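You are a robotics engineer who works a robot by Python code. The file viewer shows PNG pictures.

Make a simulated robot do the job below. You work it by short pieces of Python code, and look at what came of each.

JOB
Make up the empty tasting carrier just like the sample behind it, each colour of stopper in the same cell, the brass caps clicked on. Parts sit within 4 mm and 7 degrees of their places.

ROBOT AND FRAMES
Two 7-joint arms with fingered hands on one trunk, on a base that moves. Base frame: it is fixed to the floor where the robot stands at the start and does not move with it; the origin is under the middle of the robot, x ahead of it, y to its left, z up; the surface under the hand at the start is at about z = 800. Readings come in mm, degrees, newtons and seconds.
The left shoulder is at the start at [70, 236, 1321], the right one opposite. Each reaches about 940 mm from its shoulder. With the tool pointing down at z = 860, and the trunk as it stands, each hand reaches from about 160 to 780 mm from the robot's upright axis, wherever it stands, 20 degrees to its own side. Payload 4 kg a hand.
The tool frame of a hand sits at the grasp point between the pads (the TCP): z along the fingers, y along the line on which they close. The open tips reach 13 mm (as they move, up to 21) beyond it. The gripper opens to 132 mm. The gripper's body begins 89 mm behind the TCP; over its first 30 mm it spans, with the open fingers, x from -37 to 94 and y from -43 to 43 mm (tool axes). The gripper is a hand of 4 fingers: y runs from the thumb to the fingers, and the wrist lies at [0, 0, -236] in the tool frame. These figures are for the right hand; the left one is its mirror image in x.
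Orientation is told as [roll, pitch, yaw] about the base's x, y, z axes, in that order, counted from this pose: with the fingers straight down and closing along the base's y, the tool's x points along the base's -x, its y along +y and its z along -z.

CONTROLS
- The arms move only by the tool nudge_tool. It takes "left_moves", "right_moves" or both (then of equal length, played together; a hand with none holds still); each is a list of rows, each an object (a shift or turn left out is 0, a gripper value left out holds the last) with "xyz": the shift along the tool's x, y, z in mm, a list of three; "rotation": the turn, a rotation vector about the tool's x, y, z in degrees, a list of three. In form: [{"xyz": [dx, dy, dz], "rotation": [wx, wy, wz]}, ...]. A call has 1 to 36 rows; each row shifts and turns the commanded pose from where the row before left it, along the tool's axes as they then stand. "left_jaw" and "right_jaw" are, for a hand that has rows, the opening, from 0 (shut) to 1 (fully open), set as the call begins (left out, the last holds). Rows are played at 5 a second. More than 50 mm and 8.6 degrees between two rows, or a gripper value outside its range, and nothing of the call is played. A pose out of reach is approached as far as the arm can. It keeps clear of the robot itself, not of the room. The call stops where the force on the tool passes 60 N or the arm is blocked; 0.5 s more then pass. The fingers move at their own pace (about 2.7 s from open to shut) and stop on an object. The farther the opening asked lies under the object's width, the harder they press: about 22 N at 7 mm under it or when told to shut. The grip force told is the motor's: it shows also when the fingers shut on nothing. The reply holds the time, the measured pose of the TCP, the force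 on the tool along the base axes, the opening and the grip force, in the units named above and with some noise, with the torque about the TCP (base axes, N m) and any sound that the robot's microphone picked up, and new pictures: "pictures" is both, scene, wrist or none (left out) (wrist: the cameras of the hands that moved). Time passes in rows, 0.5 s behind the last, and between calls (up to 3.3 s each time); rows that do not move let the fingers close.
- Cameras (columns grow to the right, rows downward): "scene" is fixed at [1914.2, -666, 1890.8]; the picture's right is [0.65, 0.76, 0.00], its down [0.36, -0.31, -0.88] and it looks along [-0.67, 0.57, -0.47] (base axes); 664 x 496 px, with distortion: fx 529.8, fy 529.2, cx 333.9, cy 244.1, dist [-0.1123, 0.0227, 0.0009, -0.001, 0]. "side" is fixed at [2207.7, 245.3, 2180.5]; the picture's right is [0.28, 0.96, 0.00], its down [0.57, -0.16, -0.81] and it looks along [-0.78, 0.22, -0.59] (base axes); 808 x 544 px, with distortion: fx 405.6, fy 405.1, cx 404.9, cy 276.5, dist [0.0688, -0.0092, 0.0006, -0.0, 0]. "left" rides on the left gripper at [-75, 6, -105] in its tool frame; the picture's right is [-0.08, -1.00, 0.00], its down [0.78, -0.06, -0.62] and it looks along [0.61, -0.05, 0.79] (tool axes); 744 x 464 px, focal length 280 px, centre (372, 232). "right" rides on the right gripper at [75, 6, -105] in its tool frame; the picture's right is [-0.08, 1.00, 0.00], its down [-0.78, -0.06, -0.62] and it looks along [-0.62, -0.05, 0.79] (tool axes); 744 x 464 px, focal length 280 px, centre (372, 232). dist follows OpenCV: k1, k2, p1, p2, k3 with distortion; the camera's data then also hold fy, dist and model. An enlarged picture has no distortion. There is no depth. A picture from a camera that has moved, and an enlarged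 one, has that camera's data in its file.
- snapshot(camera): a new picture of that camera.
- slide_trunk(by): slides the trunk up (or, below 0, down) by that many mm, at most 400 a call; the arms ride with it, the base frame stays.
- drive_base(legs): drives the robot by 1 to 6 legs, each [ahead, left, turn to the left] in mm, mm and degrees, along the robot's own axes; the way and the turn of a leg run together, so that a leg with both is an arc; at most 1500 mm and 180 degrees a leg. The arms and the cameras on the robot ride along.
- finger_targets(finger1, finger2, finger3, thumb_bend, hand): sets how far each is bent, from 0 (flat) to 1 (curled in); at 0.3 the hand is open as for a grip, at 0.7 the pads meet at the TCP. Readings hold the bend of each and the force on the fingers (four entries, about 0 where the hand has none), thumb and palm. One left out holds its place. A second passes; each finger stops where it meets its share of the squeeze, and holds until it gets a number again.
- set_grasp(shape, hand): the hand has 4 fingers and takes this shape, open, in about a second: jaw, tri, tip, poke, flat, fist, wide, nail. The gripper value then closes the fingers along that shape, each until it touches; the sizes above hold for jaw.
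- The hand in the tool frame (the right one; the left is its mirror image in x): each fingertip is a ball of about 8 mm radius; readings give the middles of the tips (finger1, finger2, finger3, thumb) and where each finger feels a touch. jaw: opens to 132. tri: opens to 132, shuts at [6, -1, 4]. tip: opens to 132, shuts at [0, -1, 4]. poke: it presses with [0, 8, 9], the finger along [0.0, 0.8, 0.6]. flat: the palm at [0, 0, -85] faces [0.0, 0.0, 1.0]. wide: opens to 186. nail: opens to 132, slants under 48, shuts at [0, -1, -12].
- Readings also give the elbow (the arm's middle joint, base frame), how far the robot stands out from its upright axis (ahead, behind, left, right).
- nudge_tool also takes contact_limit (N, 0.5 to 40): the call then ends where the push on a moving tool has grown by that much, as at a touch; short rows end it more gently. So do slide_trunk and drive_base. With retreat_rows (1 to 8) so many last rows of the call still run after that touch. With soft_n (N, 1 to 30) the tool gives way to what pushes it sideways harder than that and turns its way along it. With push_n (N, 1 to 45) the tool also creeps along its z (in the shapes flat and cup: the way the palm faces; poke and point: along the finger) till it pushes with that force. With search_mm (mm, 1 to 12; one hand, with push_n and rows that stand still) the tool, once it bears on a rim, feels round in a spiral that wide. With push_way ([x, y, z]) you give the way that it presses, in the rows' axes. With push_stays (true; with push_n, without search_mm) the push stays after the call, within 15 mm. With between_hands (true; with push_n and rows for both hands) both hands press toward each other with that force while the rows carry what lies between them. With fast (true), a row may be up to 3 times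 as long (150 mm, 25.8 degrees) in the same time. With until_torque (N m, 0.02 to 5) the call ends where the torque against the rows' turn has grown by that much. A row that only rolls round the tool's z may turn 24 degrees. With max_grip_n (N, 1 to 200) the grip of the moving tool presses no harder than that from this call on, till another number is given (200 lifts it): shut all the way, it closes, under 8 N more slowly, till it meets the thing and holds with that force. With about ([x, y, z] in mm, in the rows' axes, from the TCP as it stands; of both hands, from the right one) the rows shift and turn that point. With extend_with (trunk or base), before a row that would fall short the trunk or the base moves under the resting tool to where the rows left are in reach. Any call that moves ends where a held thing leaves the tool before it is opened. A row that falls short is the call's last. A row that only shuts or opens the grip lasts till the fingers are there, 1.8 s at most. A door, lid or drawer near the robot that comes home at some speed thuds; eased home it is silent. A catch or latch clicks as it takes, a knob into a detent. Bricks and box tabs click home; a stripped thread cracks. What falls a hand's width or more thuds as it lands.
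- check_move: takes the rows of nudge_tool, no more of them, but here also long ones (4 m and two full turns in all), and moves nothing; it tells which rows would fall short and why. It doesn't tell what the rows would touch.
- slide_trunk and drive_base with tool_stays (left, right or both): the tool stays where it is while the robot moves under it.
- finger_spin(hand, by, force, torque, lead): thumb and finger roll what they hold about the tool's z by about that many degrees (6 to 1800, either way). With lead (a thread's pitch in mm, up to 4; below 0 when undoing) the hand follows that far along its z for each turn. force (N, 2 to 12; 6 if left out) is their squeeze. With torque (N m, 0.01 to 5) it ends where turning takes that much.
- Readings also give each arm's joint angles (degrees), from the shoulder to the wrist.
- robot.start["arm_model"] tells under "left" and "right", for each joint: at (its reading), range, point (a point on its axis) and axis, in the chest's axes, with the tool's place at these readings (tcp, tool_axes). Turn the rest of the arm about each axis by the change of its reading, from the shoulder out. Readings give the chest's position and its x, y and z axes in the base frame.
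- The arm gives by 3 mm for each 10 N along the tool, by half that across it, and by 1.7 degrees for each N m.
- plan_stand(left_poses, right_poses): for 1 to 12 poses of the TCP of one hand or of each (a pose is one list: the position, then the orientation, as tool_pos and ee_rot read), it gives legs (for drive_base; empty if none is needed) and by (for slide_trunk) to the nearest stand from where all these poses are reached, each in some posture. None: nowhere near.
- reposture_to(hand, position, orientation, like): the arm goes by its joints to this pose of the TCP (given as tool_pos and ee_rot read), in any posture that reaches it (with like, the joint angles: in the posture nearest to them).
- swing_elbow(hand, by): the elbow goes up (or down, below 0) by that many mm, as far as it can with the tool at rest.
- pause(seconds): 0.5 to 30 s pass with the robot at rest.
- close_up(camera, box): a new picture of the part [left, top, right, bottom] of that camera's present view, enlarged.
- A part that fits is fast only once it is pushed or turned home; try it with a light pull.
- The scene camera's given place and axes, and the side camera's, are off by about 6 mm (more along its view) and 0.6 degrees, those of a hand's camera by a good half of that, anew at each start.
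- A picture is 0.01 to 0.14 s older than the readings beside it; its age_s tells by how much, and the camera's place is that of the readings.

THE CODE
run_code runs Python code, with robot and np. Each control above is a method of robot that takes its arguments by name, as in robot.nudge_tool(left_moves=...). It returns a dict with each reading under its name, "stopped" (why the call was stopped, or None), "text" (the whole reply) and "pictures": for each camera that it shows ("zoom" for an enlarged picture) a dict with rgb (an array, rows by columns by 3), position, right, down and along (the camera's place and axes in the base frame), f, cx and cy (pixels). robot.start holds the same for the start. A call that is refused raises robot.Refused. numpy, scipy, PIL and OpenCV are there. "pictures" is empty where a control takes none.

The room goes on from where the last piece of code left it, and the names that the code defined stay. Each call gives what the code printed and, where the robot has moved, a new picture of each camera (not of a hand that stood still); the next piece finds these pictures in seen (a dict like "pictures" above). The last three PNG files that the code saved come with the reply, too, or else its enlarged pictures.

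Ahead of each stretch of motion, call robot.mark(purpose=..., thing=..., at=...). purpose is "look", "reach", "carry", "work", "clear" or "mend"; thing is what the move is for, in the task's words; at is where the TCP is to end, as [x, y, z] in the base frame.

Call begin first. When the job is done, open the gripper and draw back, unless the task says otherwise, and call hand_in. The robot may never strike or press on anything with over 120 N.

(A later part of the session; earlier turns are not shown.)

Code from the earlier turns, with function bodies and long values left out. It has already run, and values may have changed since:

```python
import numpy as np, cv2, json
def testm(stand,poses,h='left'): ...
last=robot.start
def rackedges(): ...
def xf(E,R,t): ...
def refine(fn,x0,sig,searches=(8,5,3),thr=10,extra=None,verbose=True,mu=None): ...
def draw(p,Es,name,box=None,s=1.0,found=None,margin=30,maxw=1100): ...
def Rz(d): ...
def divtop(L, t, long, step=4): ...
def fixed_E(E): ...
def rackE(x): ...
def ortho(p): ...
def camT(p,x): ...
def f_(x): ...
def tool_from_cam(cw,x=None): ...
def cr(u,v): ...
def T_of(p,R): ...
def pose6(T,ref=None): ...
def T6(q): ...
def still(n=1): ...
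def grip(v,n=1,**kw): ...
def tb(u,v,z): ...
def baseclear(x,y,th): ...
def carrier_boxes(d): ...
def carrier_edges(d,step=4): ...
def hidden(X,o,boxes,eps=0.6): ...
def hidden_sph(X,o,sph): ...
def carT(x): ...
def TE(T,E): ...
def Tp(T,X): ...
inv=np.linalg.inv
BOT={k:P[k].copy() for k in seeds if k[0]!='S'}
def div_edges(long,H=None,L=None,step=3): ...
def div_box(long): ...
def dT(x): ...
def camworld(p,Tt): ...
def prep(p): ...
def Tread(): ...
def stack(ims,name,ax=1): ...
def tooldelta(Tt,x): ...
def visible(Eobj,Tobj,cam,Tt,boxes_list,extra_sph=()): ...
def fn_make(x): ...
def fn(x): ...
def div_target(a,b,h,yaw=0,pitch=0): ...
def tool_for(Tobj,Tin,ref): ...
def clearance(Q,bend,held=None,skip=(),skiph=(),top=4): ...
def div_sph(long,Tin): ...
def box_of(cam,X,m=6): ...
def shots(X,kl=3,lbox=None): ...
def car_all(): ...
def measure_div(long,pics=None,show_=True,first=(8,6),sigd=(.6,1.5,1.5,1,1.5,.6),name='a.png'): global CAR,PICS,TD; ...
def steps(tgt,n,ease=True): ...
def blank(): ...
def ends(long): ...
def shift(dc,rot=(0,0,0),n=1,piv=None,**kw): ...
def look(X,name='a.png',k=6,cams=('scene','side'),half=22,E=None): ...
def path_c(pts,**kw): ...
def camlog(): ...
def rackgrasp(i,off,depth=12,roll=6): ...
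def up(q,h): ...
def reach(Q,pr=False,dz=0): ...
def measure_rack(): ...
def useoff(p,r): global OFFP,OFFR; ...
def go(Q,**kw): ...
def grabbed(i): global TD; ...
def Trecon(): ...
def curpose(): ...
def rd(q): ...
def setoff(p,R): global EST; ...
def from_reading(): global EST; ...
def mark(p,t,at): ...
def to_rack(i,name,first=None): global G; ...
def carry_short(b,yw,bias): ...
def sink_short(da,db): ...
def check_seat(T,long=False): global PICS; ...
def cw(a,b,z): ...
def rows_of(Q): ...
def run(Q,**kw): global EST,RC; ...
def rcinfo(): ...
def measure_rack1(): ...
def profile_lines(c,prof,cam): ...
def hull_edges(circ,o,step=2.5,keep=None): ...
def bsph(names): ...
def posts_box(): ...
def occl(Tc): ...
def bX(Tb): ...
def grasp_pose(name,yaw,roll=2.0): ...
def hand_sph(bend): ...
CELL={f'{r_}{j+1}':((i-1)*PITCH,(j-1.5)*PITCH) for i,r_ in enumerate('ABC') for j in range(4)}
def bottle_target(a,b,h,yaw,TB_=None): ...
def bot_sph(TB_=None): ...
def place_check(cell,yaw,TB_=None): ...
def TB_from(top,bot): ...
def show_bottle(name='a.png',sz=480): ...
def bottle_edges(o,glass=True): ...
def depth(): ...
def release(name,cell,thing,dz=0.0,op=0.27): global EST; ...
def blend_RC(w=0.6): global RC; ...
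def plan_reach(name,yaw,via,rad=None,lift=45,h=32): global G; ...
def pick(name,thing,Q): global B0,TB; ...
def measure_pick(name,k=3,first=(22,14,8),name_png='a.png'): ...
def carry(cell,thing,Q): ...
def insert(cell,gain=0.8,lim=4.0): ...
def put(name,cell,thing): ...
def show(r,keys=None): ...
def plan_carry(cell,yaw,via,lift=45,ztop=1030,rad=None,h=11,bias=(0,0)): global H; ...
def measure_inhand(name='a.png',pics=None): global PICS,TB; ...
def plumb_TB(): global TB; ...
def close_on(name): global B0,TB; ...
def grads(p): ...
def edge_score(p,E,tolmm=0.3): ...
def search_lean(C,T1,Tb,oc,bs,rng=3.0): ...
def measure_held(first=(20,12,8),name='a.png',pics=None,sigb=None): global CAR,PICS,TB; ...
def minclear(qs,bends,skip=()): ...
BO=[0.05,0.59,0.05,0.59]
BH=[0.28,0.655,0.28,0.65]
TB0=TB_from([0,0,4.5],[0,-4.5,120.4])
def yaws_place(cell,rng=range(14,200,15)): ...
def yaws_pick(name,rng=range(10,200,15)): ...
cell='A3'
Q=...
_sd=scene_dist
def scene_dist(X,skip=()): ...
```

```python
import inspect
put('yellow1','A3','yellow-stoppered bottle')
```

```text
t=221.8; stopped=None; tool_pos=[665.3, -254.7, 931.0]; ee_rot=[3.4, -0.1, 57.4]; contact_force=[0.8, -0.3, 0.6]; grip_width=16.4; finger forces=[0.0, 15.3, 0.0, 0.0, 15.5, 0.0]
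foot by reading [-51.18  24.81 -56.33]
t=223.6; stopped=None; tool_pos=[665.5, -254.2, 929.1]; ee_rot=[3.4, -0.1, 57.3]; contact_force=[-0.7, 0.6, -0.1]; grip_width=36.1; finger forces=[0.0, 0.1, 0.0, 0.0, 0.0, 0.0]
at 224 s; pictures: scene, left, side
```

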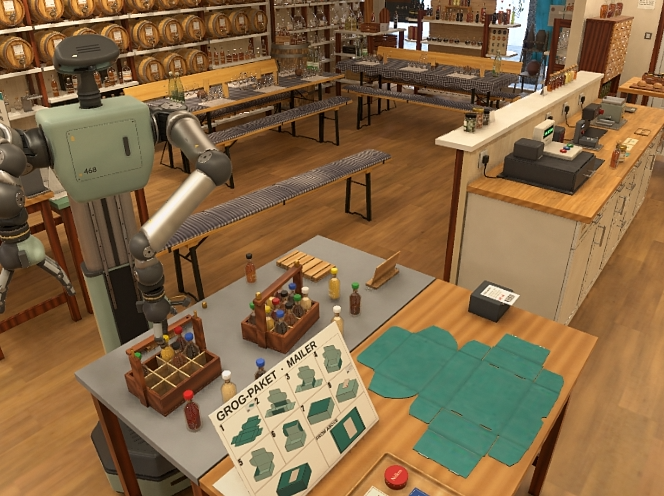

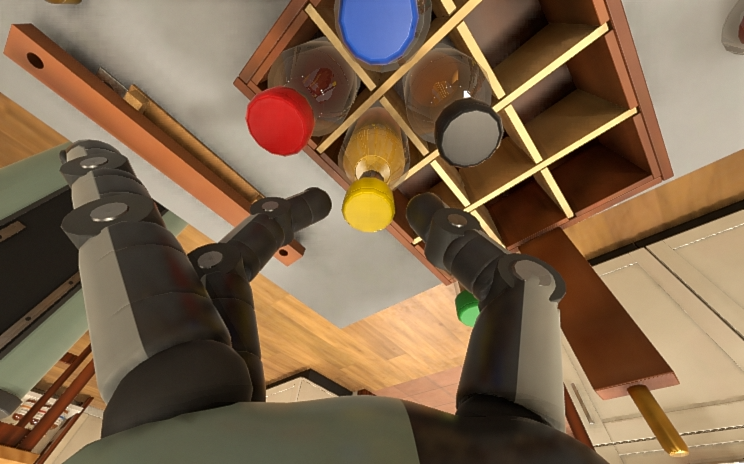

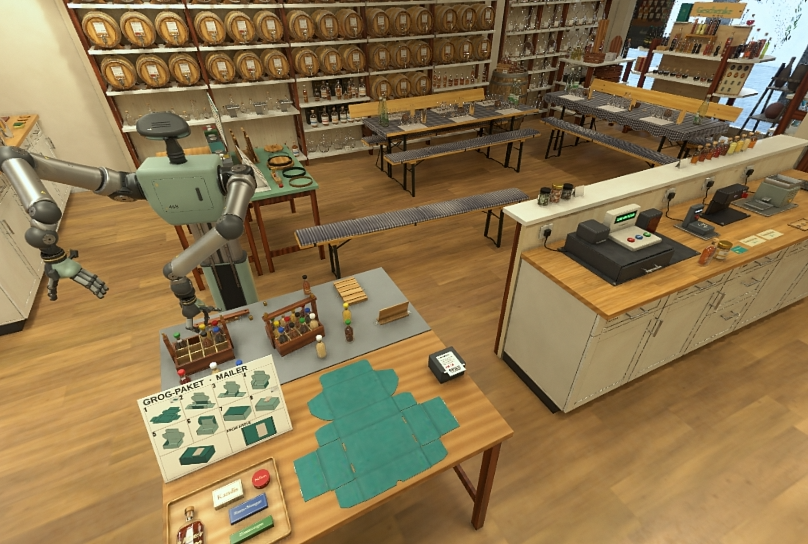

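```python
import inspect
print(curpose())
for c in ['B1','C2','C3','C4']: yaws_place(c,range(-16,200,15))
for n in ['yellow2','green2','white1','black1']: yaws_pick(n,range(-20,200,15))
for c in CELL: print(c, cw(*CELL[c],922))
```

```text
[ 664.46 -253.61  926.69    3.5     0.42   57.45]
B1 {-16: -10, -1: -17, 14: -17, 29: -17, 44: -9, 59: -1, 74: 5, 89: 0, 104: -2, 119: 0, 134: 6, 149: 0, 164: -8, 179: -15, 194: -15}
C2 {-16: 24, -1: 25, 14: 8, 29: -3, 44: -12, 59: 1, 74: -12, 89: -2, 104: 8, 119: 1, 134: 2, 149: -14, 164: -3, 179: -13, 194: 3}
C3 {-16: 20, -1: 21, 14: 2, 29: -14, 44: -12, 59: -14, 74: -12, 89: -4, 104: -2, 119: -4, 134: 6, 149: 14, 164: 22, 179: 27, 194: 24}
C4 {-16: 17, -1: 23, 14: 11, 29: 0, 44: -10, 59: -11, 74: -4, 89: -12, 104: -4, 119: -4, 134: -12, 149: 1, 164: -12, 179: -2, 194: 15}
yellow2 {-20: 58, -5: 59, 10: 58, 25: 60, 40: 69, 55: 67, 70: 61, 85: 58, 100: 60, 115: 67, 130: 53, 145: 33, 160: 19, 175: 15, 190: 13}
green2 {-20: 64, -5: 68, 10: 71, 25: 62, 40: 42, 55: 19, 70: 4, 85: 12, 100: 4, 115: 18, 130: 10, 145: 17, 160: 8, 175: 22, 190: 30}
white1 {-20: 63, -5: 41, 10: 30, 25: 37, 40: 30, 55: 22, 70: 7, 85: -1, 100: -3, 115: -2, 130: -3, 145: 3, 160: 15, 175: 33, 190: 56}
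black1 {-20: 111, -5: 109, 10: 112, 25: 110, 40: 111, 55: 117, 70: 129, 85: 133, 100: 134, 115: 139, 130: 147, 145: 150, 160: 147, 175: 144, 190: 144}
A1 [np.float64(688.6016377205933), np.float64(-350.60896379774454), 922]
A2 [np.float64(676.7024379751276), np.float64(-301.4415187123254), 922]
A3 [np.float64(664.8032382296619), np.float64(-252.2740736269062), 922]
A4 [np.float64(652.9040384841962), np.float64(-203.106628541487), 922]
B1 [np.float64(737.7690828060125), np.float64(-338.70976405227884), 922]
B2 [np.float64(725.8698830605468), np.float64(-289.5423189668597), 922]
B3 [np.float64(713.9706833150811), np.float64(-240.3748738814405), 922]
B4 [np.float64(702.0714835696155), np.float64(-191.2074287960213), 922]
C1 [np.float64(786.9365278914318), np.float64(-326.81056430681315), 922]
C2 [np.float64(775.0373281459661), np.float64(-277.643119221394), 922]
C3 [np.float64(763.1381284005004), np.float64(-228.47567413597477), 922]
C4 [np.float64(751.2389286550347), np.float64(-179.3082290505556), 922]
at 224 s; pictures: none, as the robot has not moved
```

```python
def sim_order(order,rng=range(-30,200,5)):
    sv=dict(BOT)
    try:
        for n,c in order:
            BOT.pop(n); a,b=CELL[c]
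            r={y:int(minclear([bottle_target(a,b,h,y,TB0) for h in(0,-30,-57)],(BH,BO,[.15,.62,.15,.62]),('table',))) for y in rng}
            print(n,c,{k:v for k,v in r.items() if v>=min(3,max(r.values())-2)})
            BOT[n]=np.array(cw(a,b,922.06))
    finally:
        BOT.clear(); BOT.update(sv)
sim_order([('yellow2','B1'),('black1','C2'),('green2','C3'),('white1','C4'),('red2','B2'),('blue2','C1'),('white2','A2')])
```

```text
yellow2 B1 {70: 3, 75: 5, 80: 3, 130: 4, 135: 6, 140: 4}
black1 C2 {-30: 15, -25: 15, -20: 16, -15: 17, -10: 19, -5: 21, 0: 23, 5: 21, 10: 13, 15: 7, 100: 5, 105: 7, 195: 4}
green2 C3 {-30: 12, -25: 9, -20: 6, -15: 4, 135: 6, 140: 9, 145: 4, 165: 5}
white1 C4 {-30: 12, -25: 9, -20: 6, -15: 4}
red2 B2 {-30: 0, 55: -2, 60: 0, 90: -1, 95: -2, 110: -2, 115: -2, 145: -2, 150: 0}
blue2 C1 {-15: 0, -10: -2, 10: -2, 15: -2, 55: -2, 60: 0, 100: -2, 175: -1, 180: -1, 185: -2}
white2 A2 {45: 5, 50: 8, 55: 11, 60: 12, 65: 9, 70: 6, 75: 4, 130: 3, 135: 5, 140: 8, 145: 11, 150: 12, 155: 9, 160: 6, 165: 4}
at 224 s; pictures: none, as the robot has not moved
```

```python
R_=range(-45,200,5)
sim_order([('yellow2','B1'),('green2','C3'),('white1','C4'),('red2','B2'),('blue2','C1'),('black1','C2'),('white2','A2')],R_)
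print()
sim_order([('yellow2','B1'),('white1','C4'),('green2','C3'),('red2','B2'),('black1','C2'),('blue2','C1'),('white2','A2')],R_)
print(last['chest position'],last['left_joint angles'])
```

```text
yellow2 B1 {-45: 5, 70: 3, 75: 5, 80: 3, 130: 4, 135: 6, 140: 4}
green2 C3 {-45: 5, -40: 8, -35: 11, -30: 13, -25: 16, -20: 19, -15: 21, -10: 23, -5: 25, 0: 19, 5: 14, 10: 7, 135: 6, 140: 9, 145: 4, 165: 6, 170: 5, 190: 5, 195: 10}
white1 C4 {-45: 5, -40: 8, -35: 11, -30: 12, -25: 9, -20: 6, -15: 4}
red2 B2 {95: 4, 100: 10, 105: 13, 110: 7}
blue2 C1 {15: 3, 185: 5, 190: 8, 195: 12}
black1 C2 {-45: 5, -40: 8, -35: 11, -30: 12, -25: 9, -20: 6, -15: 4}
white2 A2 {45: 5, 50: 8, 55: 11, 60: 12, 65: 9, 70: 6, 75: 4, 130: 3, 135: 5, 140: 8, 145: 11, 150: 12, 155: 9, 160: 6, 165: 4}

yellow2 B1 {-45: 5, 70: 3, 75: 5, 80: 3, 130: 4, 135: 6, 140: 4}
white1 C4 {-45: 5, -40: 8, -35: 11, -30: 13, -25: 15, -20: 16, -15: 17, -10: 19, -5: 21, 0: 22, 5: 18, 10: 14, 15: 10, 20: 6, 25: 3, 185: 4, 190: 10, 195: 16}
green2 C3 {-45: 5, -40: 8, -35: 11, -30: 13, -25: 10, -20: 7, -15: 5, 135: 6, 140: 9, 145: 4, 165: 4}
red2 B2 {95: 4, 100: 10, 105: 13, 110: 7}
black1 C2 {-45: 5, -40: 8, -35: 11, -30: 13, -25: 10, -20: 7, -15: 4}
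blue2 C1 {-15: 0, -10: -2, 10: -2, 15: -2, 55: -2, 60: 0, 100: -2, 175: -1, 180: -1, 185: -2}
white2 A2 {45: 5, 50: 8, 55: 11, 60: 12, 65: 9, 70: 6, 75: 4, 130: 3, 135: 5, 140: 8, 145: 11, 150: 12, 155: 9, 160: 6, 165: 4}
[232.4, -209.6, 1446.8] [83.8, 0.8, -121.0, 85.8, -60.4, -1.4, -32.9]
at 224 s; pictures: none, as the robot has not moved
```

```python
Q=plan_reach('yellow2',62,[[662,-215,1045],[680,300,1045]],lift=50,rad=[25,60,60,30])
print(Q[[0,3,6,9,12,15,18,-4,-1]].round(0))
for cell,ys in (('B1',(75,135,-45)),('C4',(-30,-15,0,10)),('C3',(-30,-20,140)),('C2',(-30,)),('C1',(15,195))):
    a,b=CELL[cell]
    print(cell,{y:testm((227,-206,-4.1,1444),[bottle_target(a,b,h,y,TB0) for h in(70,20,-57)]) for y in ys})
```

```text
23
clear: [(('hand', 'yellow1'), (18.1, 0.0)), (('hand', 'yellow2'), (19.1, 20.0)), (('hand', 'black2'), (24.9, 0.0)), (('hand', 'red1'), (26.7, 0.0))]
joint margins [22, 22, 22, 23, 23, 23, 23, 21, 20, 19, 17, 16, 14, 13, 12, 11, 12, 15, 18, 21, 24, 24]
clear: [(('hand', 'green2'), (64.2, 1.0)), (('hand', 'sample'), (80.2, 1.0))]
clear: [(('hand', 'green2'), (65.4, 1.0)), (('hand', 'sample'), (81.1, 0.0))]
[[ 664. -254.  927.    3.    0.   57.]
 [ 664. -245.  990.    3.    0.   57.]
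 [ 664. -165. 1045.    3.    0.   58.]
 [ 668.  -39. 1045.    3.    0.   59.]
 [ 673.   88. 1045.    3.    0.   60.]
 [ 677.  214. 1045.    2.    0.   61.]
 [ 684.  335. 1019.    2.    0.   62.]
 [ 686.  364.  997.    2.    0.   62.]
 [ 688.  381.  951.    2.    0.   62.]]
B1 {75: [11, 11, 8], 135: [14, 13, 11], -45: [9, 8, 6]}
C4 {-30: [21, 21, 21], -15: [22, 22, 22], 0: [22, 22, 22], 10: [23, 23, 23]}
C3 {-30: [22, 21, 21], -20: [22, 22, 22], 140: [21, 21, 23]}
C2 {-30: [17, 16, 14]}
C1 {15: [8, 6, 0], 195: [14, 13, 9]}
at 224 s; pictures: none, as the robot has not moved
```

```python
pick('yellow2','yellow-stoppered bottle',Q)
```

```text
t=230.7; stopped=None; tool_pos=[690.5, 380.6, 955.9]; ee_rot=[2.4, 0.1, 61.8]; contact_force=[-0.8, -0.1, 1.1]; grip_width=41.6; finger forces=[0.0, 0.0, 0.0, 0.1, 0.1, 0.0]
dTool [ 2.33  1.76 -0.04]
reading-vision [-0.81 -2.6   3.69] [ 0.07  0.2  -0.21]
a.png origin 261 53 scale 0.8341
off [3.26 2.6  1.38]
t=232.6; stopped=None; tool_pos=[686.6, 376.4, 923.3]; ee_rot=[2.0, -0.4, 62.1]; contact_force=[0.2, 0.8, 0.1]; grip_width=41.6; finger forces=[0.1, 0.0, 0.0, 0.0, 0.0, 0.0]
dTool [ 0.79 -0.1  -0.05]
reading-vision [-1.02 -2.57  3.45] [ 0.19 -0.09 -0.06]
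a.png origin 259 35 scale 0.7055
off in tool [ 1.63 -0.35 -1.03]
t=234.5; stopped=None; tool_pos=[687.3, 377.1, 921.4]; ee_rot=[2.0, -0.3, 61.8]; contact_force=[-0.2, -0.6, 0.1]; grip_width=18.4; finger forces=[0.1, 14.3, 0.0, 0.0, 14.2, 0.1]
[0.14, 0.66, 0.14, 0.65] [None, [-0.4, 9.9, 4.5], None, [-1.3, -10.9, 2.9]]
n,med|r|: [(228, 0.97)]
d [ 0.02 -0.4   0.08 -0.52] in tool [-1.6  -0.46  5.83] [ -2.28  -4.66 121.75]
a.png origin 263 40 scale 0.874
at 235 s; pictures: scene, left, side, a.png
```

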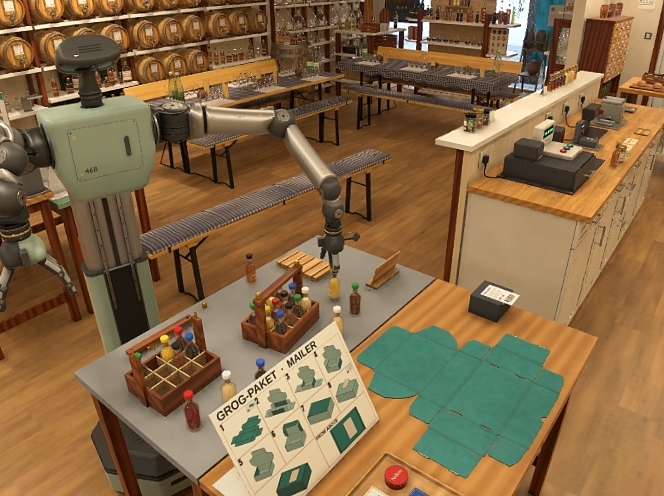

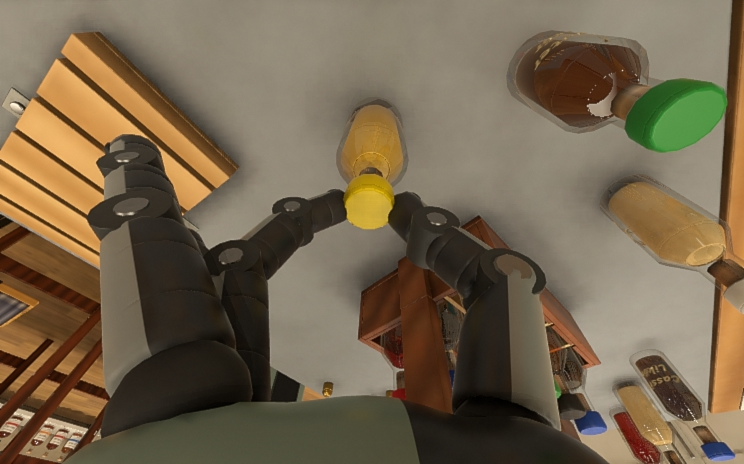

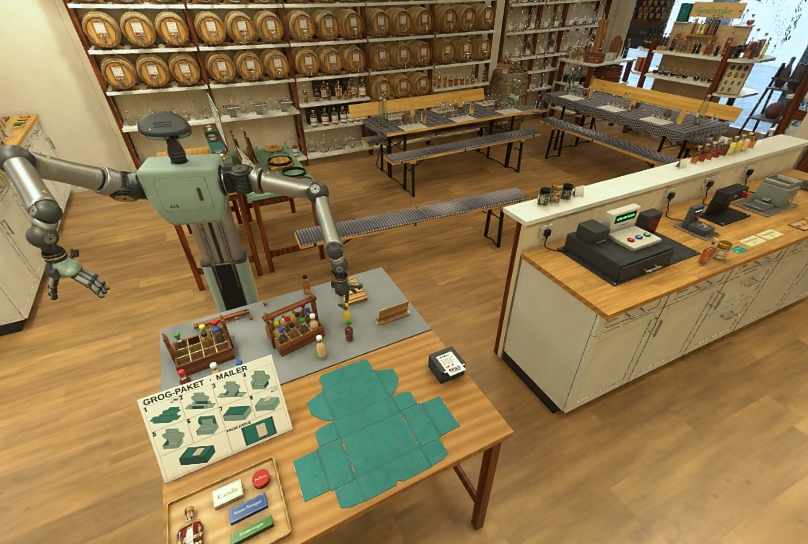

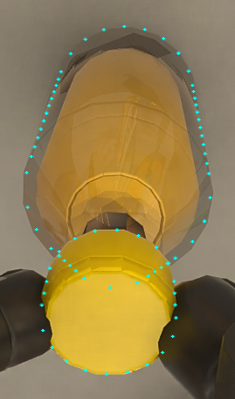

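```python
Q=plan_carry('B1',76,[[590,280,1075],[620,-130,1078]],lift=45,ztop=1075,bias=(0,4),rad=[30,90,90,40],h=24)
print(Q[::2].round(0))
clearance(Q[2:],[0.2,.65,.2,.65],bot_sph(),top=10,skip=('table',))
```

```text
29
clear: [(('held', 'posts'), (9.9, 24.0)), (('held', 'green1'), (10.3, 26.0)), (('held', 'sample'), (17.9, 6.25)), (('hand', 'posts'), (20.1, 26.0)), (('held', 'black2'), (24.6, 19.5))]
joint margins [29, 25, 21, 18, 14, 9, 5, 3, 1, 3, 7, 11, 11, 11, 12, 15, 19, 23, 24, 24, 24, 20, 16, 13, 11, 11, 10, 10]
clear: [(('hand', 'posts'), (5.1, 2.25)), (('hand', 'green1'), (8.1, 3.0)), (('hand', 'yellow1'), (25.8, 3.0))]
clear: [(('hand', 'green1'), (3.8, 3.0)), (('hand', 'posts'), (6.1, 1.75)), (('hand', 'yellow1'), (25.7, 3.0))]
[[ 688.  379.  920.    2.   -0.   62.]
 [ 687.  378.  946.    2.   -0.   62.]
 [ 667.  358.  989.    2.   -0.   62.]
 [ 625.  313. 1036.    2.   -0.   63.]
 [ 599.  247. 1069.    2.   -0.   64.]
 [ 598.  168. 1076.    2.   -0.   66.]
 [ 604.   88. 1076.    2.   -0.   68.]
 [ 610.    8. 1077.    2.   -0.   70.]
 [ 617.  -71. 1078.    2.   -0.   72.]
 [ 637. -149. 1077.    2.   -0.   74.]
 [ 671. -221. 1077.    2.   -0.   75.]
 [ 708. -286. 1076.    2.   -0.   76.]
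 [ 730. -326. 1067.    2.   -0.   76.]
 [ 736. -336. 1029.    2.   -0.   76.]
 [ 736. -336. 1009.    2.   -0.   76.]]
clear: [(('held', 'posts'), (9.9, 24.0)), (('held', 'green1'), (10.3, 26.0)), (('held', 'sample'), (17.9, 6.25)), (('hand', 'posts'), (20.1, 26.0)), (('held', 'black2'), (24.6, 19.5)), (('held', 'yellow1'), (24.7, 19.25)), (('held', 'red1'), (25.3, 18.0)), (('held', 'carrier'), (25.7, 26.0)), (('held', 'blue1'), (27.0, 17.75)), (('hand', 'sample'), (57.1, 4.75))]
at 235 s; pictures: none, as the robot has not moved
```

```python
Q=plan_carry('B1',76,[[530,265,975],[545,-10,1020],[625,-190,1080]],lift=42,ztop=1078,bias=(0,4),rad=[28,100,100,80,40],h=24)
print(Q[::2].round(0))
clearance(Q[2:],[0.2,.65,.2,.65],bot_sph(),top=10,skip=('table',))
```

```text
31
clear: [(('held', 'posts'), (9.9, 26.0)), (('held', 'green1'), (10.3, 28.0)), (('hand', 'posts'), (20.1, 28.0)), (('held', 'red1'), (21.5, 18.25)), (('held', 'carrier'), (25.7, 28.0))]
joint margins [29, 26, 23, 22, 22, 22, 22, 22, 21, 17, 13, 10, 8, 7, 7, 8, 11, 14, 19, 23, 24, 24, 23, 19, 15, 13, 11, 11, 10, 10]
clear: [(('hand', 'posts'), (5.1, 2.25)), (('hand', 'green1'), (8.1, 3.0)), (('hand', 'yellow1'), (25.8, 3.0))]
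clear: [(('hand', 'green1'), (3.8, 3.0)), (('hand', 'posts'), (6.1, 1.75)), (('hand', 'yellow1'), (25.7, 3.0))]
[[ 688.  379.  920.    2.   -0.   62.]
 [ 687.  378.  945.    2.   -0.   62.]
 [ 664.  362.  964.    2.   -0.   62.]
 [ 612.  324.  968.    2.   -0.   63.]
 [ 558.  268.  975.    2.   -0.   64.]
 [ 536.  195.  987.    2.   -0.   65.]
 [ 538.  117.  999.    2.   -0.   67.]
 [ 544.   40. 1013.    2.   -0.   69.]
 [ 561.  -34. 1030.    2.   -0.   71.]
 [ 587. -105. 1052.    2.   -0.   73.]
 [ 621. -173. 1071.    2.   -0.   74.]
 [ 663. -239. 1079.    2.   -0.   75.]
 [ 705. -296. 1079.    2.   -0.   76.]
 [ 731. -329. 1067.    2.   -0.   76.]
 [ 736. -336. 1029.    2.   -0.   76.]
 [ 736. -336. 1009.    2.   -0.   76.]]
clear: [(('held', 'posts'), (9.9, 26.0)), (('held', 'green1'), (10.3, 28.0)), (('hand', 'posts'), (20.1, 28.0)), (('held', 'red1'), (21.5, 18.25)), (('held', 'carrier'), (25.7, 28.0)), (('held', 'yellow1'), (26.5, 19.5)), (('held', 'sample'), (27.0, 7.5)), (('held', 'black2'), (28.6, 21.0)), (('held', 'blue1'), (37.2, 19.5)), (('hand', 'sample'), (37.6, 5.25))]
at 235 s; pictures: none, as the robot has not moved
```

```python
Q=plan_carry('B1',76,[[530,265,975],[545,-10,1020],[625,-190,1080]],lift=42,ztop=1078,bias=(1,5),rad=[28,100,100,80,40],h=24)
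Tl=carry('B1','yellow-stoppered bottle',Q)
```

```text
31
clear: [(('held', 'posts'), (10.9, 26.0)), (('held', 'green1'), (11.2, 28.0)), (('hand', 'posts'), (21.3, 28.0)), (('held', 'red1'), (21.5, 18.25)), (('held', 'carrier'), (26.0, 28.0))]
joint margins [29, 26, 23, 22, 22, 22, 22, 22, 21, 17, 13, 10, 8, 7, 7, 8, 11, 14, 19, 23, 24, 24, 23, 19, 15, 13, 11, 11, 11, 10]
clear: [(('hand', 'posts'), (5.1, 2.25)), (('hand', 'green1'), (8.1, 3.0)), (('hand', 'yellow1'), (25.8, 3.0))]
clear: [(('hand', 'green1'), (3.8, 3.0)), (('hand', 'posts'), (6.1, 1.75)), (('hand', 'yellow1'), (25.7, 3.0))]
t=241.8; stopped=None; tool_pos=[735.0, -337.1, 1008.7]; ee_rot=[1.7, -0.1, 75.5]; contact_force=[0.2, -1.1, -2.5]; grip_width=18.1; finger forces=[0.0, 13.9, 0.0, 0.0, 13.6, 0.0]
[0.19, 0.66, 0.14, 0.65]
lean 0.0 -0.4 score 511 of 619 next 467
n,med|r|: [(768, 0.41), (856, 0.35), (510, 0.59)]
dTool [-0.95 -0.21 -0.86 -0.08 -0.2  -0.35] dCar [ 0.17 -0.15  0.05]
reading-vision [ 0.44 -1.48  1.87] [-0.08 -0.07 -0.15]
bottom [ -0.18 -70.72  22.15] stopper [ -1.06 -69.88 138.15] | in tool [-2.52 -0.56  5.52] [ -1.87  -5.33 121.42]
cell [  0.  -75.9]
at 242 s; pictures: scene, left, side, a.png
```

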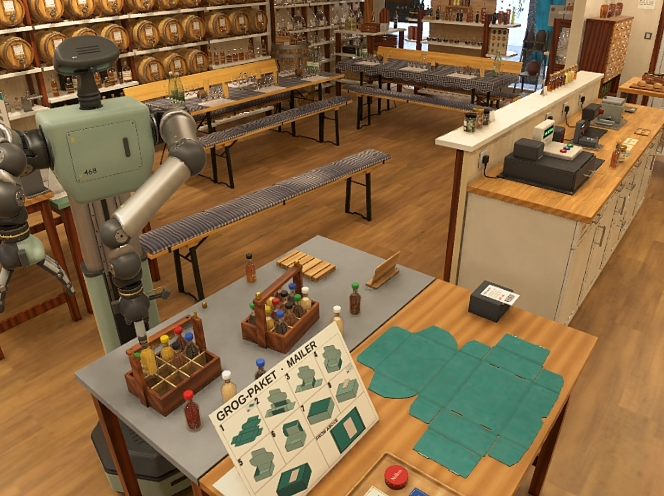

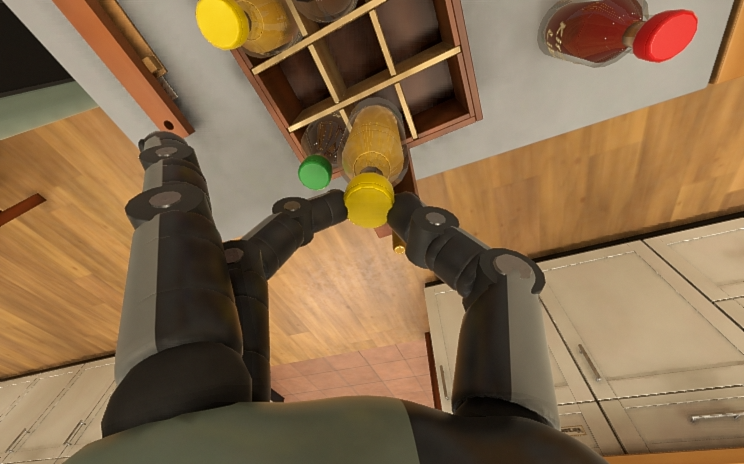

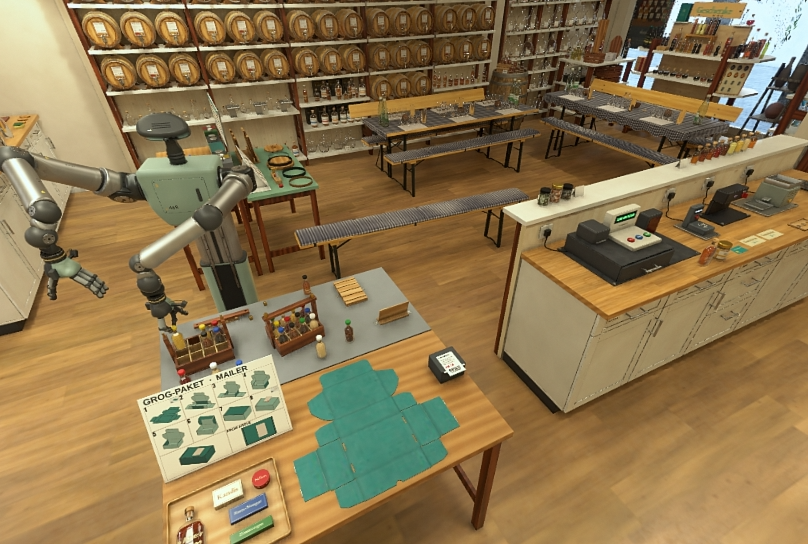

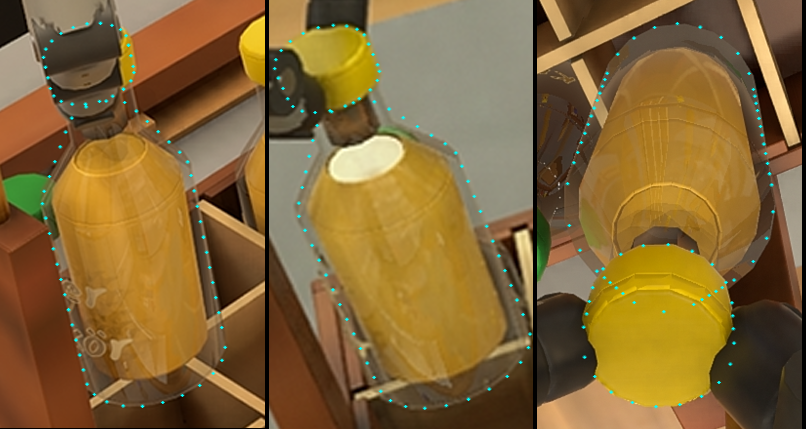

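```python
put('yellow2','B1','yellow-stoppered bottle')
```

```text
t=246.2; stopped=None; tool_pos=[738.8, -341.5, 929.5]; ee_rot=[2.4, -0.4, 75.6]; contact_force=[-1.1, -0.8, -0.1]; grip_width=18.1; finger forces=[0.1, 14.2, 0.0, 0.1, 13.8, 0.0]
foot by reading [  1.09 -74.98 -57.48]
t=247.8; stopped=None; tool_pos=[739.2, -340.6, 928.4]; ee_rot=[2.4, -0.4, 75.6]; contact_force=[0.2, 0.5, 0.6]; grip_width=36.2; finger forces=[0.1, 0.0, 0.1, 0.1, 0.0, 0.0]
at 248 s; pictures: scene, left, side
```

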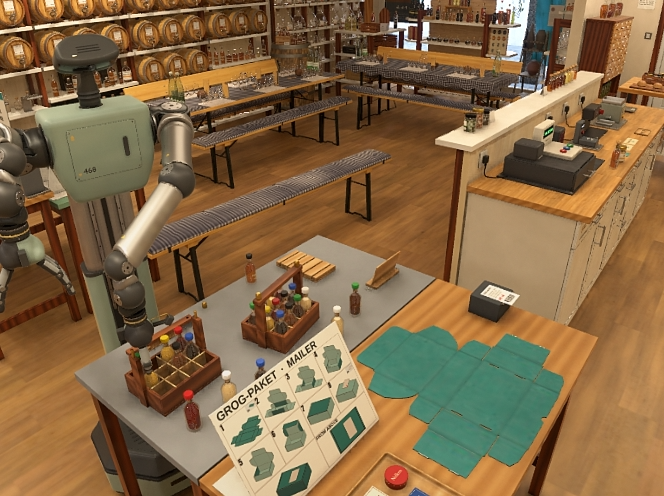

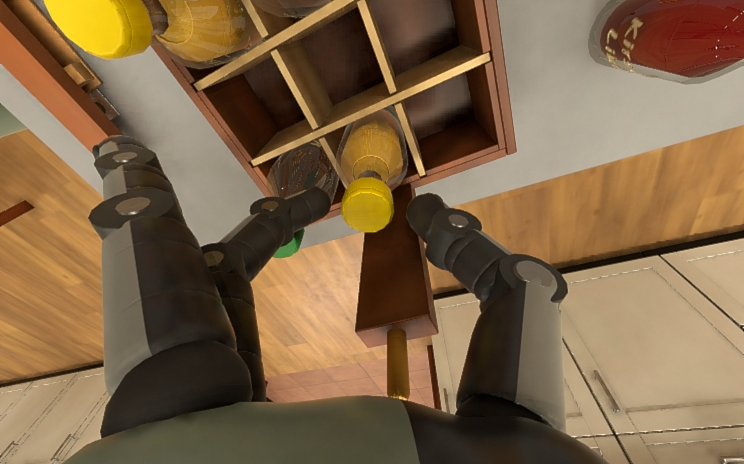

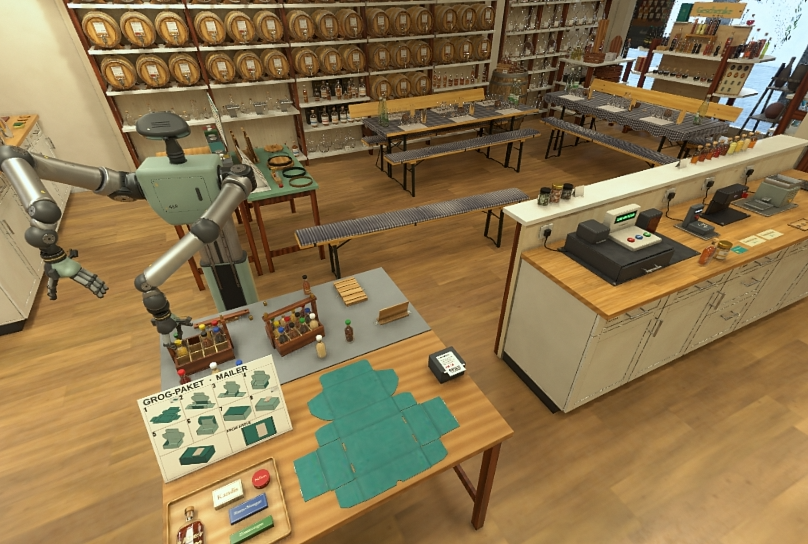

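```python
yaws_pick('white1',range(-30,40,5))
Q=plan_reach('white1',5,[cw(5,-50,1020)+[2,0,72],[830,40,1020]],lift=35,rad=[20,45,80,30])
print(Q[::2].round(0)); clearance(Q[:6],BO,top=4); clearance(Q[5:],BO,top=6)
```

```text
white1 {-30: 61, -25: 64, -20: 63, -15: 55, -10: 47, -5: 41, 0: 35, 5: 31, 10: 30, 15: 30, 20: 33, 25: 37, 30: 32, 35: 30}
21
clear: [(('hand', 'posts'), (7.4, 0.0)), (('hand', 'sample'), (18.3, 8.75)), (('hand', 'yellow2'), (19.1, 0.0)), (('hand', 'white1'), (19.1, 18.0))]
joint margins [7, 9, 12, 16, 20, 22, 23, 23, 22, 22, 21, 21, 21, 21, 21, 22, 20, 18, 18, 18]
clear: [(('hand', 'green2'), (32.0, 1.0)), (('hand', 'sample'), (84.5, 1.0))]
clear: [(('hand', 'green2'), (49.9, 0.0)), (('hand', 'sample'), (85.4, 1.0))]
[[ 737. -340.  926.    2.   -0.   76.]
 [ 737. -339.  960.    2.   -0.   76.]
 [ 739. -309. 1010.    2.   -0.   72.]
 [ 757. -236. 1020.    2.    0.   65.]
 [ 779. -152. 1020.    2.    0.   53.]
 [ 801.  -68. 1020.    2.    0.   39.]
 [ 823.   16. 1018.    2.    0.   25.]
 [ 843.  100. 1009.    2.    0.   13.]
 [ 861.  182.  995.    2.    0.    6.]
 [ 872.  230.  976.    2.    0.    5.]
 [ 873.  234.  951.    2.    0.    5.]]
clear: [(('hand', 'green1'), (3.1, 0.0)), (('hand', 'yellow2'), (3.9, 0.0)), (('hand', 'posts'), (5.6, 0.0)), (('hand', 'yellow1'), (25.2, 0.0))]
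clear: [(('hand', 'sample'), (18.3, 5.75)), (('hand', 'white1'), (19.1, 15.0)), (('hand', 'posts'), (29.9, 1.5)), (('hand', 'green2'), (49.1, 15.0)), (('hand', 'black2'), (77.8, 0.5)), (('hand', 'blue1'), (81.7, 1.5))]
at 248 s; pictures: none, as the robot has not moved
```

```python
Q=plan_reach('white1',5,[cw(5,-50,1020)+[2,0,72],[842,40,1028]],lift=35,rad=[20,45,80,30])
clearance(Q[5:],BO,top=3)
pick('white1','white-stoppered bottle',Q)
```

```text
21
clear: [(('hand', 'posts'), (7.4, 0.0)), (('hand', 'yellow2'), (19.1, 0.0)), (('hand', 'white1'), (19.1, 18.0)), (('hand', 'green1'), (22.3, 0.0))]
joint margins [7, 9, 12, 16, 20, 22, 23, 23, 22, 22, 21, 21, 20, 21, 21, 22, 20, 18, 18, 18]
clear: [(('hand', 'green2'), (32.0, 1.0)), (('hand', 'sample'), (84.5, 1.0))]
clear: [(('hand', 'green2'), (49.9, 0.0)), (('hand', 'sample'), (85.4, 1.0))]
clear: [(('hand', 'white1'), (19.1, 15.0)), (('hand', 'sample'), (24.3, 5.0)), (('hand', 'posts'), (31.7, 1.25))]
t=252.9; stopped=None; tool_pos=[872.2, 233.0, 956.2]; ee_rot=[2.1, 0.0, 5.5]; contact_force=[0.1, 0.0, 0.2]; grip_width=38.9; finger forces=[0.1, 0.0, 0.0, 0.0, 0.0, 0.0]
dTool [ 1.33  2.15 -0.04]
reading-vision [-1.02 -3.29  3.8 ] [0.06 0.   0.14]
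a.png origin 260 27 scale 0.838
off [0.43 2.54 1.54]
t=254.0; stopped=None; tool_pos=[873.3, 231.0, 922.4]; ee_rot=[2.2, 0.1, 5.0]; contact_force=[0.4, 0.0, -0.9]; grip_width=38.9; finger forces=[0.0, 0.0, 0.0, 0.0, 0.0, 0.0]
dTool [-0.12 -0.58 -0.03]
reading-vision [ 0.84 -1.52  3.06] [ 0.11  0.06 -0.11]
a.png origin 225 23 scale 0.6997
off in tool [ 0.44 -1.18 -0.51]
t=255.7; stopped=None; tool_pos=[872.9, 230.7, 921.6]; ee_rot=[2.2, 0.0, 5.0]; contact_force=[0.8, 0.0, -0.2]; grip_width=16.4; finger forces=[0.0, 14.2, 0.0, 0.1, 14.1, 0.1]
[0.1, 0.66, 0.11, 0.64] [None, [-1.1, 10.2, 5.5], None, [1.4, -12.3, 3.0]]
n,med|r|: [(231, 1.21)]
d [ 1.7  -2.22 -0.55 -0.86] in tool [ 1.26 -1.45  5.31] [ -0.59  -4.55 121.26]
a.png origin 246 28 scale 0.8593
at 256 s; pictures: scene, left, side, a.png
```

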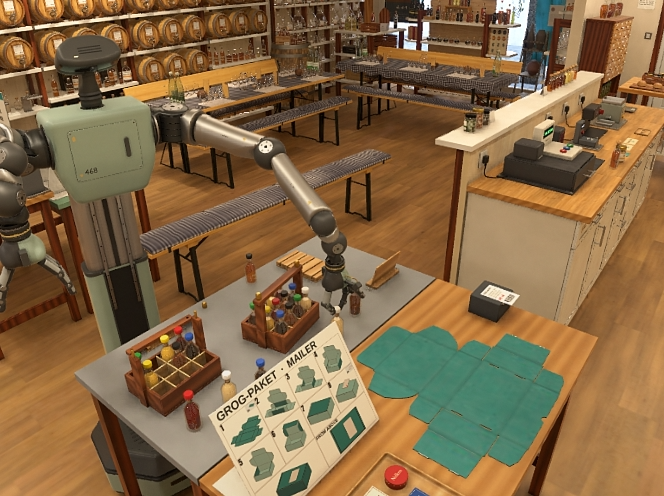

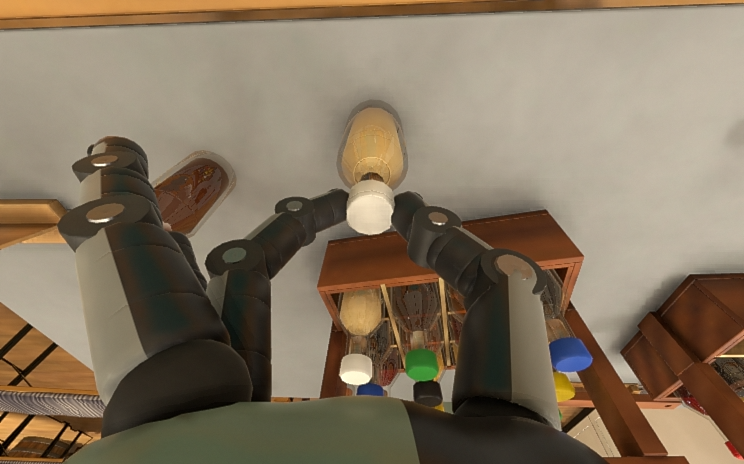

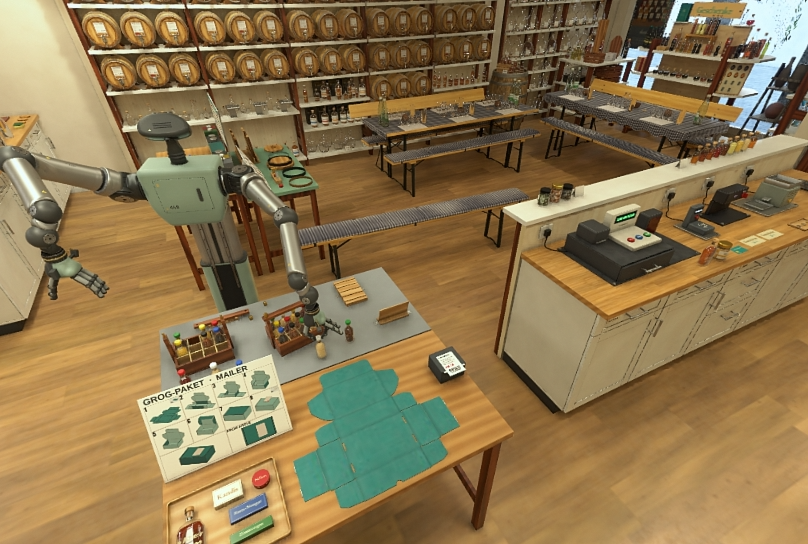

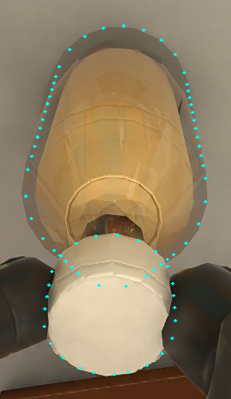

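```python
Q=plan_carry('C4',0,[[882,40,985],[815,-105,1028]],lift=40,ztop=1030,bias=(2,0),rad=[26,80,50,25],h=22)
print(Q[::2].round(0))
```

```text
20
clear: [(('held', 'blue1'), (11.3, 17.0)), (('held', 'sample'), (22.1, 6.75)), (('held', 'carrier'), (22.3, 17.0)), (('held', 'posts'), (25.2, 17.0)), (('held', 'black2'), (30.1, 17.0))]
joint margins [18, 18, 19, 20, 22, 23, 22, 22, 21, 21, 20, 20, 21, 21, 21, 22, 22, 22, 22]
clear: [(('hand', 'posts'), (24.9, 3.0)), (('hand', 'blue1'), (28.0, 3.0)), (('hand', 'black2'), (30.2, 3.0))]
clear: [(('hand', 'black2'), (25.8, 3.0)), (('hand', 'posts'), (27.6, 3.0)), (('hand', 'blue1'), (29.9, 3.0))]
[[ 872.  233.  919.    2.    0.    5.]
 [ 873.  231.  943.    2.    0.    5.]
 [ 874.  206.  963.    2.    0.    5.]
 [ 877.  145.  971.    2.    0.    5.]
 [ 877.   70.  982.    2.    0.    4.]
 [ 861.   -2.  998.    2.    0.    2.]
 [ 831.  -69. 1017.    2.    0.    1.]
 [ 795. -129. 1028.    2.    0.    0.]
 [ 765. -166. 1029.    2.    0.    0.]
 [ 755. -178. 1013.    2.    0.    0.]]
at 256 s; pictures: none, as the robot has not moved
```

```python
Tl=carry('C4','white-stoppered bottle',Q)
```

```text
t=260.7; stopped=None; tool_pos=[754.0, -179.9, 1007.4]; ee_rot=[2.2, 0.3, -0.1]; contact_force=[1.2, 0.3, -2.1]; grip_width=16.8; finger forces=[0.0, 14.4, 0.0, 0.1, 14.4, 0.0]
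[0.27, 0.66, 0.27, 0.64]
lean 0.0 0.0 score 522 of 621 next 485
n,med|r|: [(696, 0.46), (777, 0.36), (655, 0.69)]
dTool [ 1.32 -0.1  -1.03  0.13  0.25  0.08] dCar [-0.08 -0.   -0.02]
reading-vision [-1.14 -1.7   2.62] [-0.02  0.   -0.18]
bottom [53.36 75.54 21.12] stopper [ 53.85  75.33 137.12] | in tool [ 0.53 -1.18  4.46] [  0.45  -5.58 120.38]
cell [50.6 75.9]
at 261 s; pictures: scene, left, side, a.png
```

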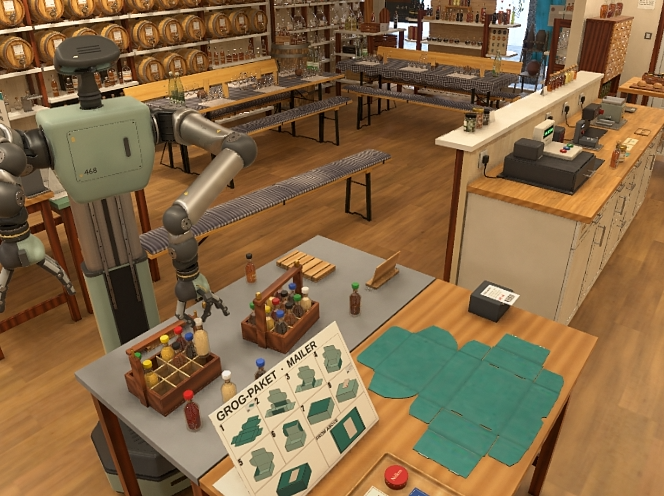

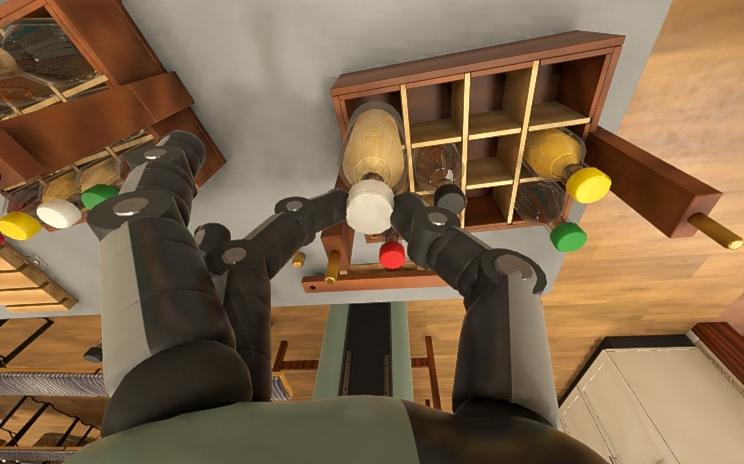

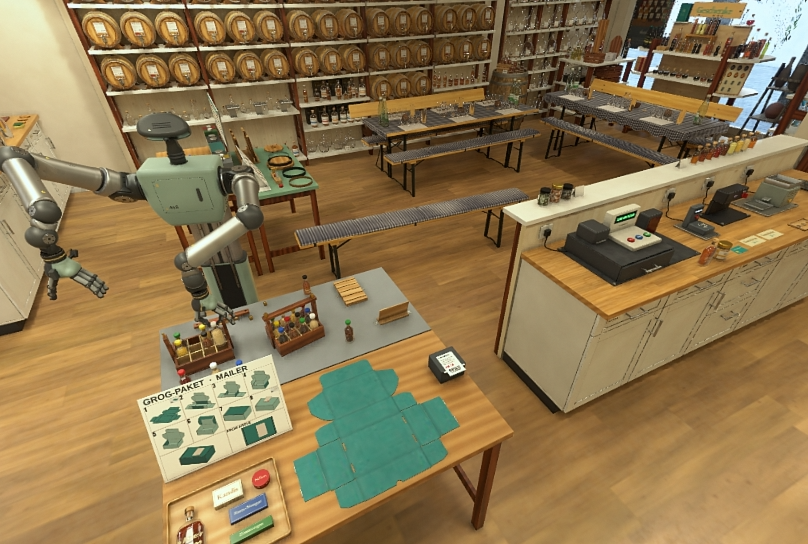

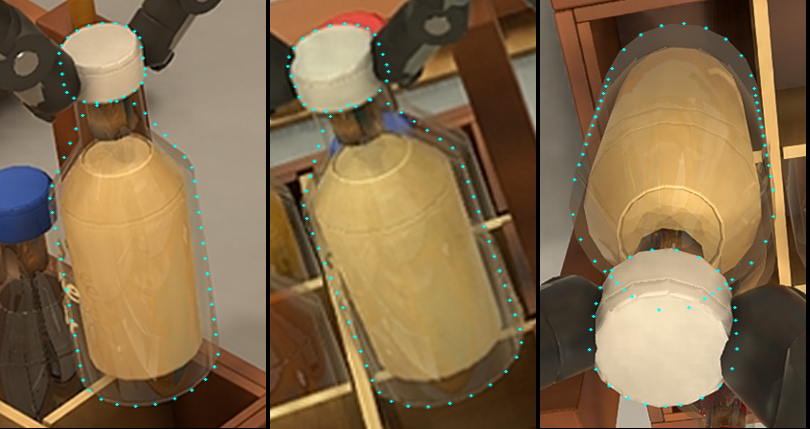

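```python
put('white1','C4','white-stoppered bottle')
yaws_pick('green2',range(-40,40,10)); yaws_place('C3',range(-50,0,5))
Q=plan_reach('green2',-10,[[800,-60,1010],[822,230,1000]],lift=40,rad=[25,70,70,30])
print(Q[::2].round(0)); clearance(Q[4:],BO,top=6)
```

```text
t=264.9; stopped=None; tool_pos=[753.8, -179.3, 929.5]; ee_rot=[2.2, 0.3, -0.1]; contact_force=[0.4, -0.7, -1.0]; grip_width=16.8; finger forces=[0.0, 14.6, 0.0, 0.0, 14.6, 0.0]
foot by reading [ 51.26  76.36 -56.46]
t=266.6; stopped=None; tool_pos=[752.6, -178.3, 929.2]; ee_rot=[2.2, 0.3, -0.1]; contact_force=[1.3, 0.0, -0.4]; grip_width=36.3; finger forces=[0.1, 0.0, 0.0, 0.0, 0.0, 0.0]
green2 {-40: 63, -30: 62, -20: 64, -10: 68, 0: 69, 10: 71, 20: 67, 30: 70}
C3 {-50: 3, -45: 5, -40: 8, -35: 11, -30: 13, -25: 10, -20: 7, -15: 5, -10: 2, -5: 0}
20
clear: [(('hand', 'sample'), (2.7, 3.5)), (('hand', 'white1'), (14.9, 0.0)), (('hand', 'green2'), (19.1, 17.0)), (('hand', 'blue1'), (36.3, 0.0))]
joint margins [21, 21, 22, 22, 22, 22, 21, 21, 21, 21, 22, 15, 10, 5, 1, 0, -1, 0, 0]
clear: [(('hand', 'stand'), (68.3, 1.0)), (('hand', 'sample'), (68.6, 1.0))]
clear: [(('hand', 'sample'), (69.9, 1.0)), (('hand', 'stand'), (83.8, 0.0))]
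[[ 753. -178.  925.    2.    0.    0.]
 [ 754. -176.  956.    2.    0.    0.]
 [ 771. -133.  982.    2.    0.   -0.]
 [ 796.  -56. 1004.    2.    0.   -1.]
 [ 807.   29. 1007.    2.    0.   -3.]
 [ 813.  114. 1004.    2.    0.   -6.]
 [ 819.  199. 1001.    2.    0.   -8.]
 [ 817.  284.  995.    2.    0.   -9.]
 [ 811.  352.  987.    2.    0.  -10.]
 [ 809.  371.  959.    2.    0.  -10.]]
clear: [(('hand', 'sample'), (2.7, 1.5)), (('hand', 'green2'), (19.1, 15.0)), (('hand', 'white1'), (41.0, 0.0)), (('hand', 'posts'), (51.3, 0.0)), (('hand', 'blue1'), (69.4, 0.0)), (('hand', 'stand'), (86.0, 15.0))]
at 267 s; pictures: scene, left, side
```

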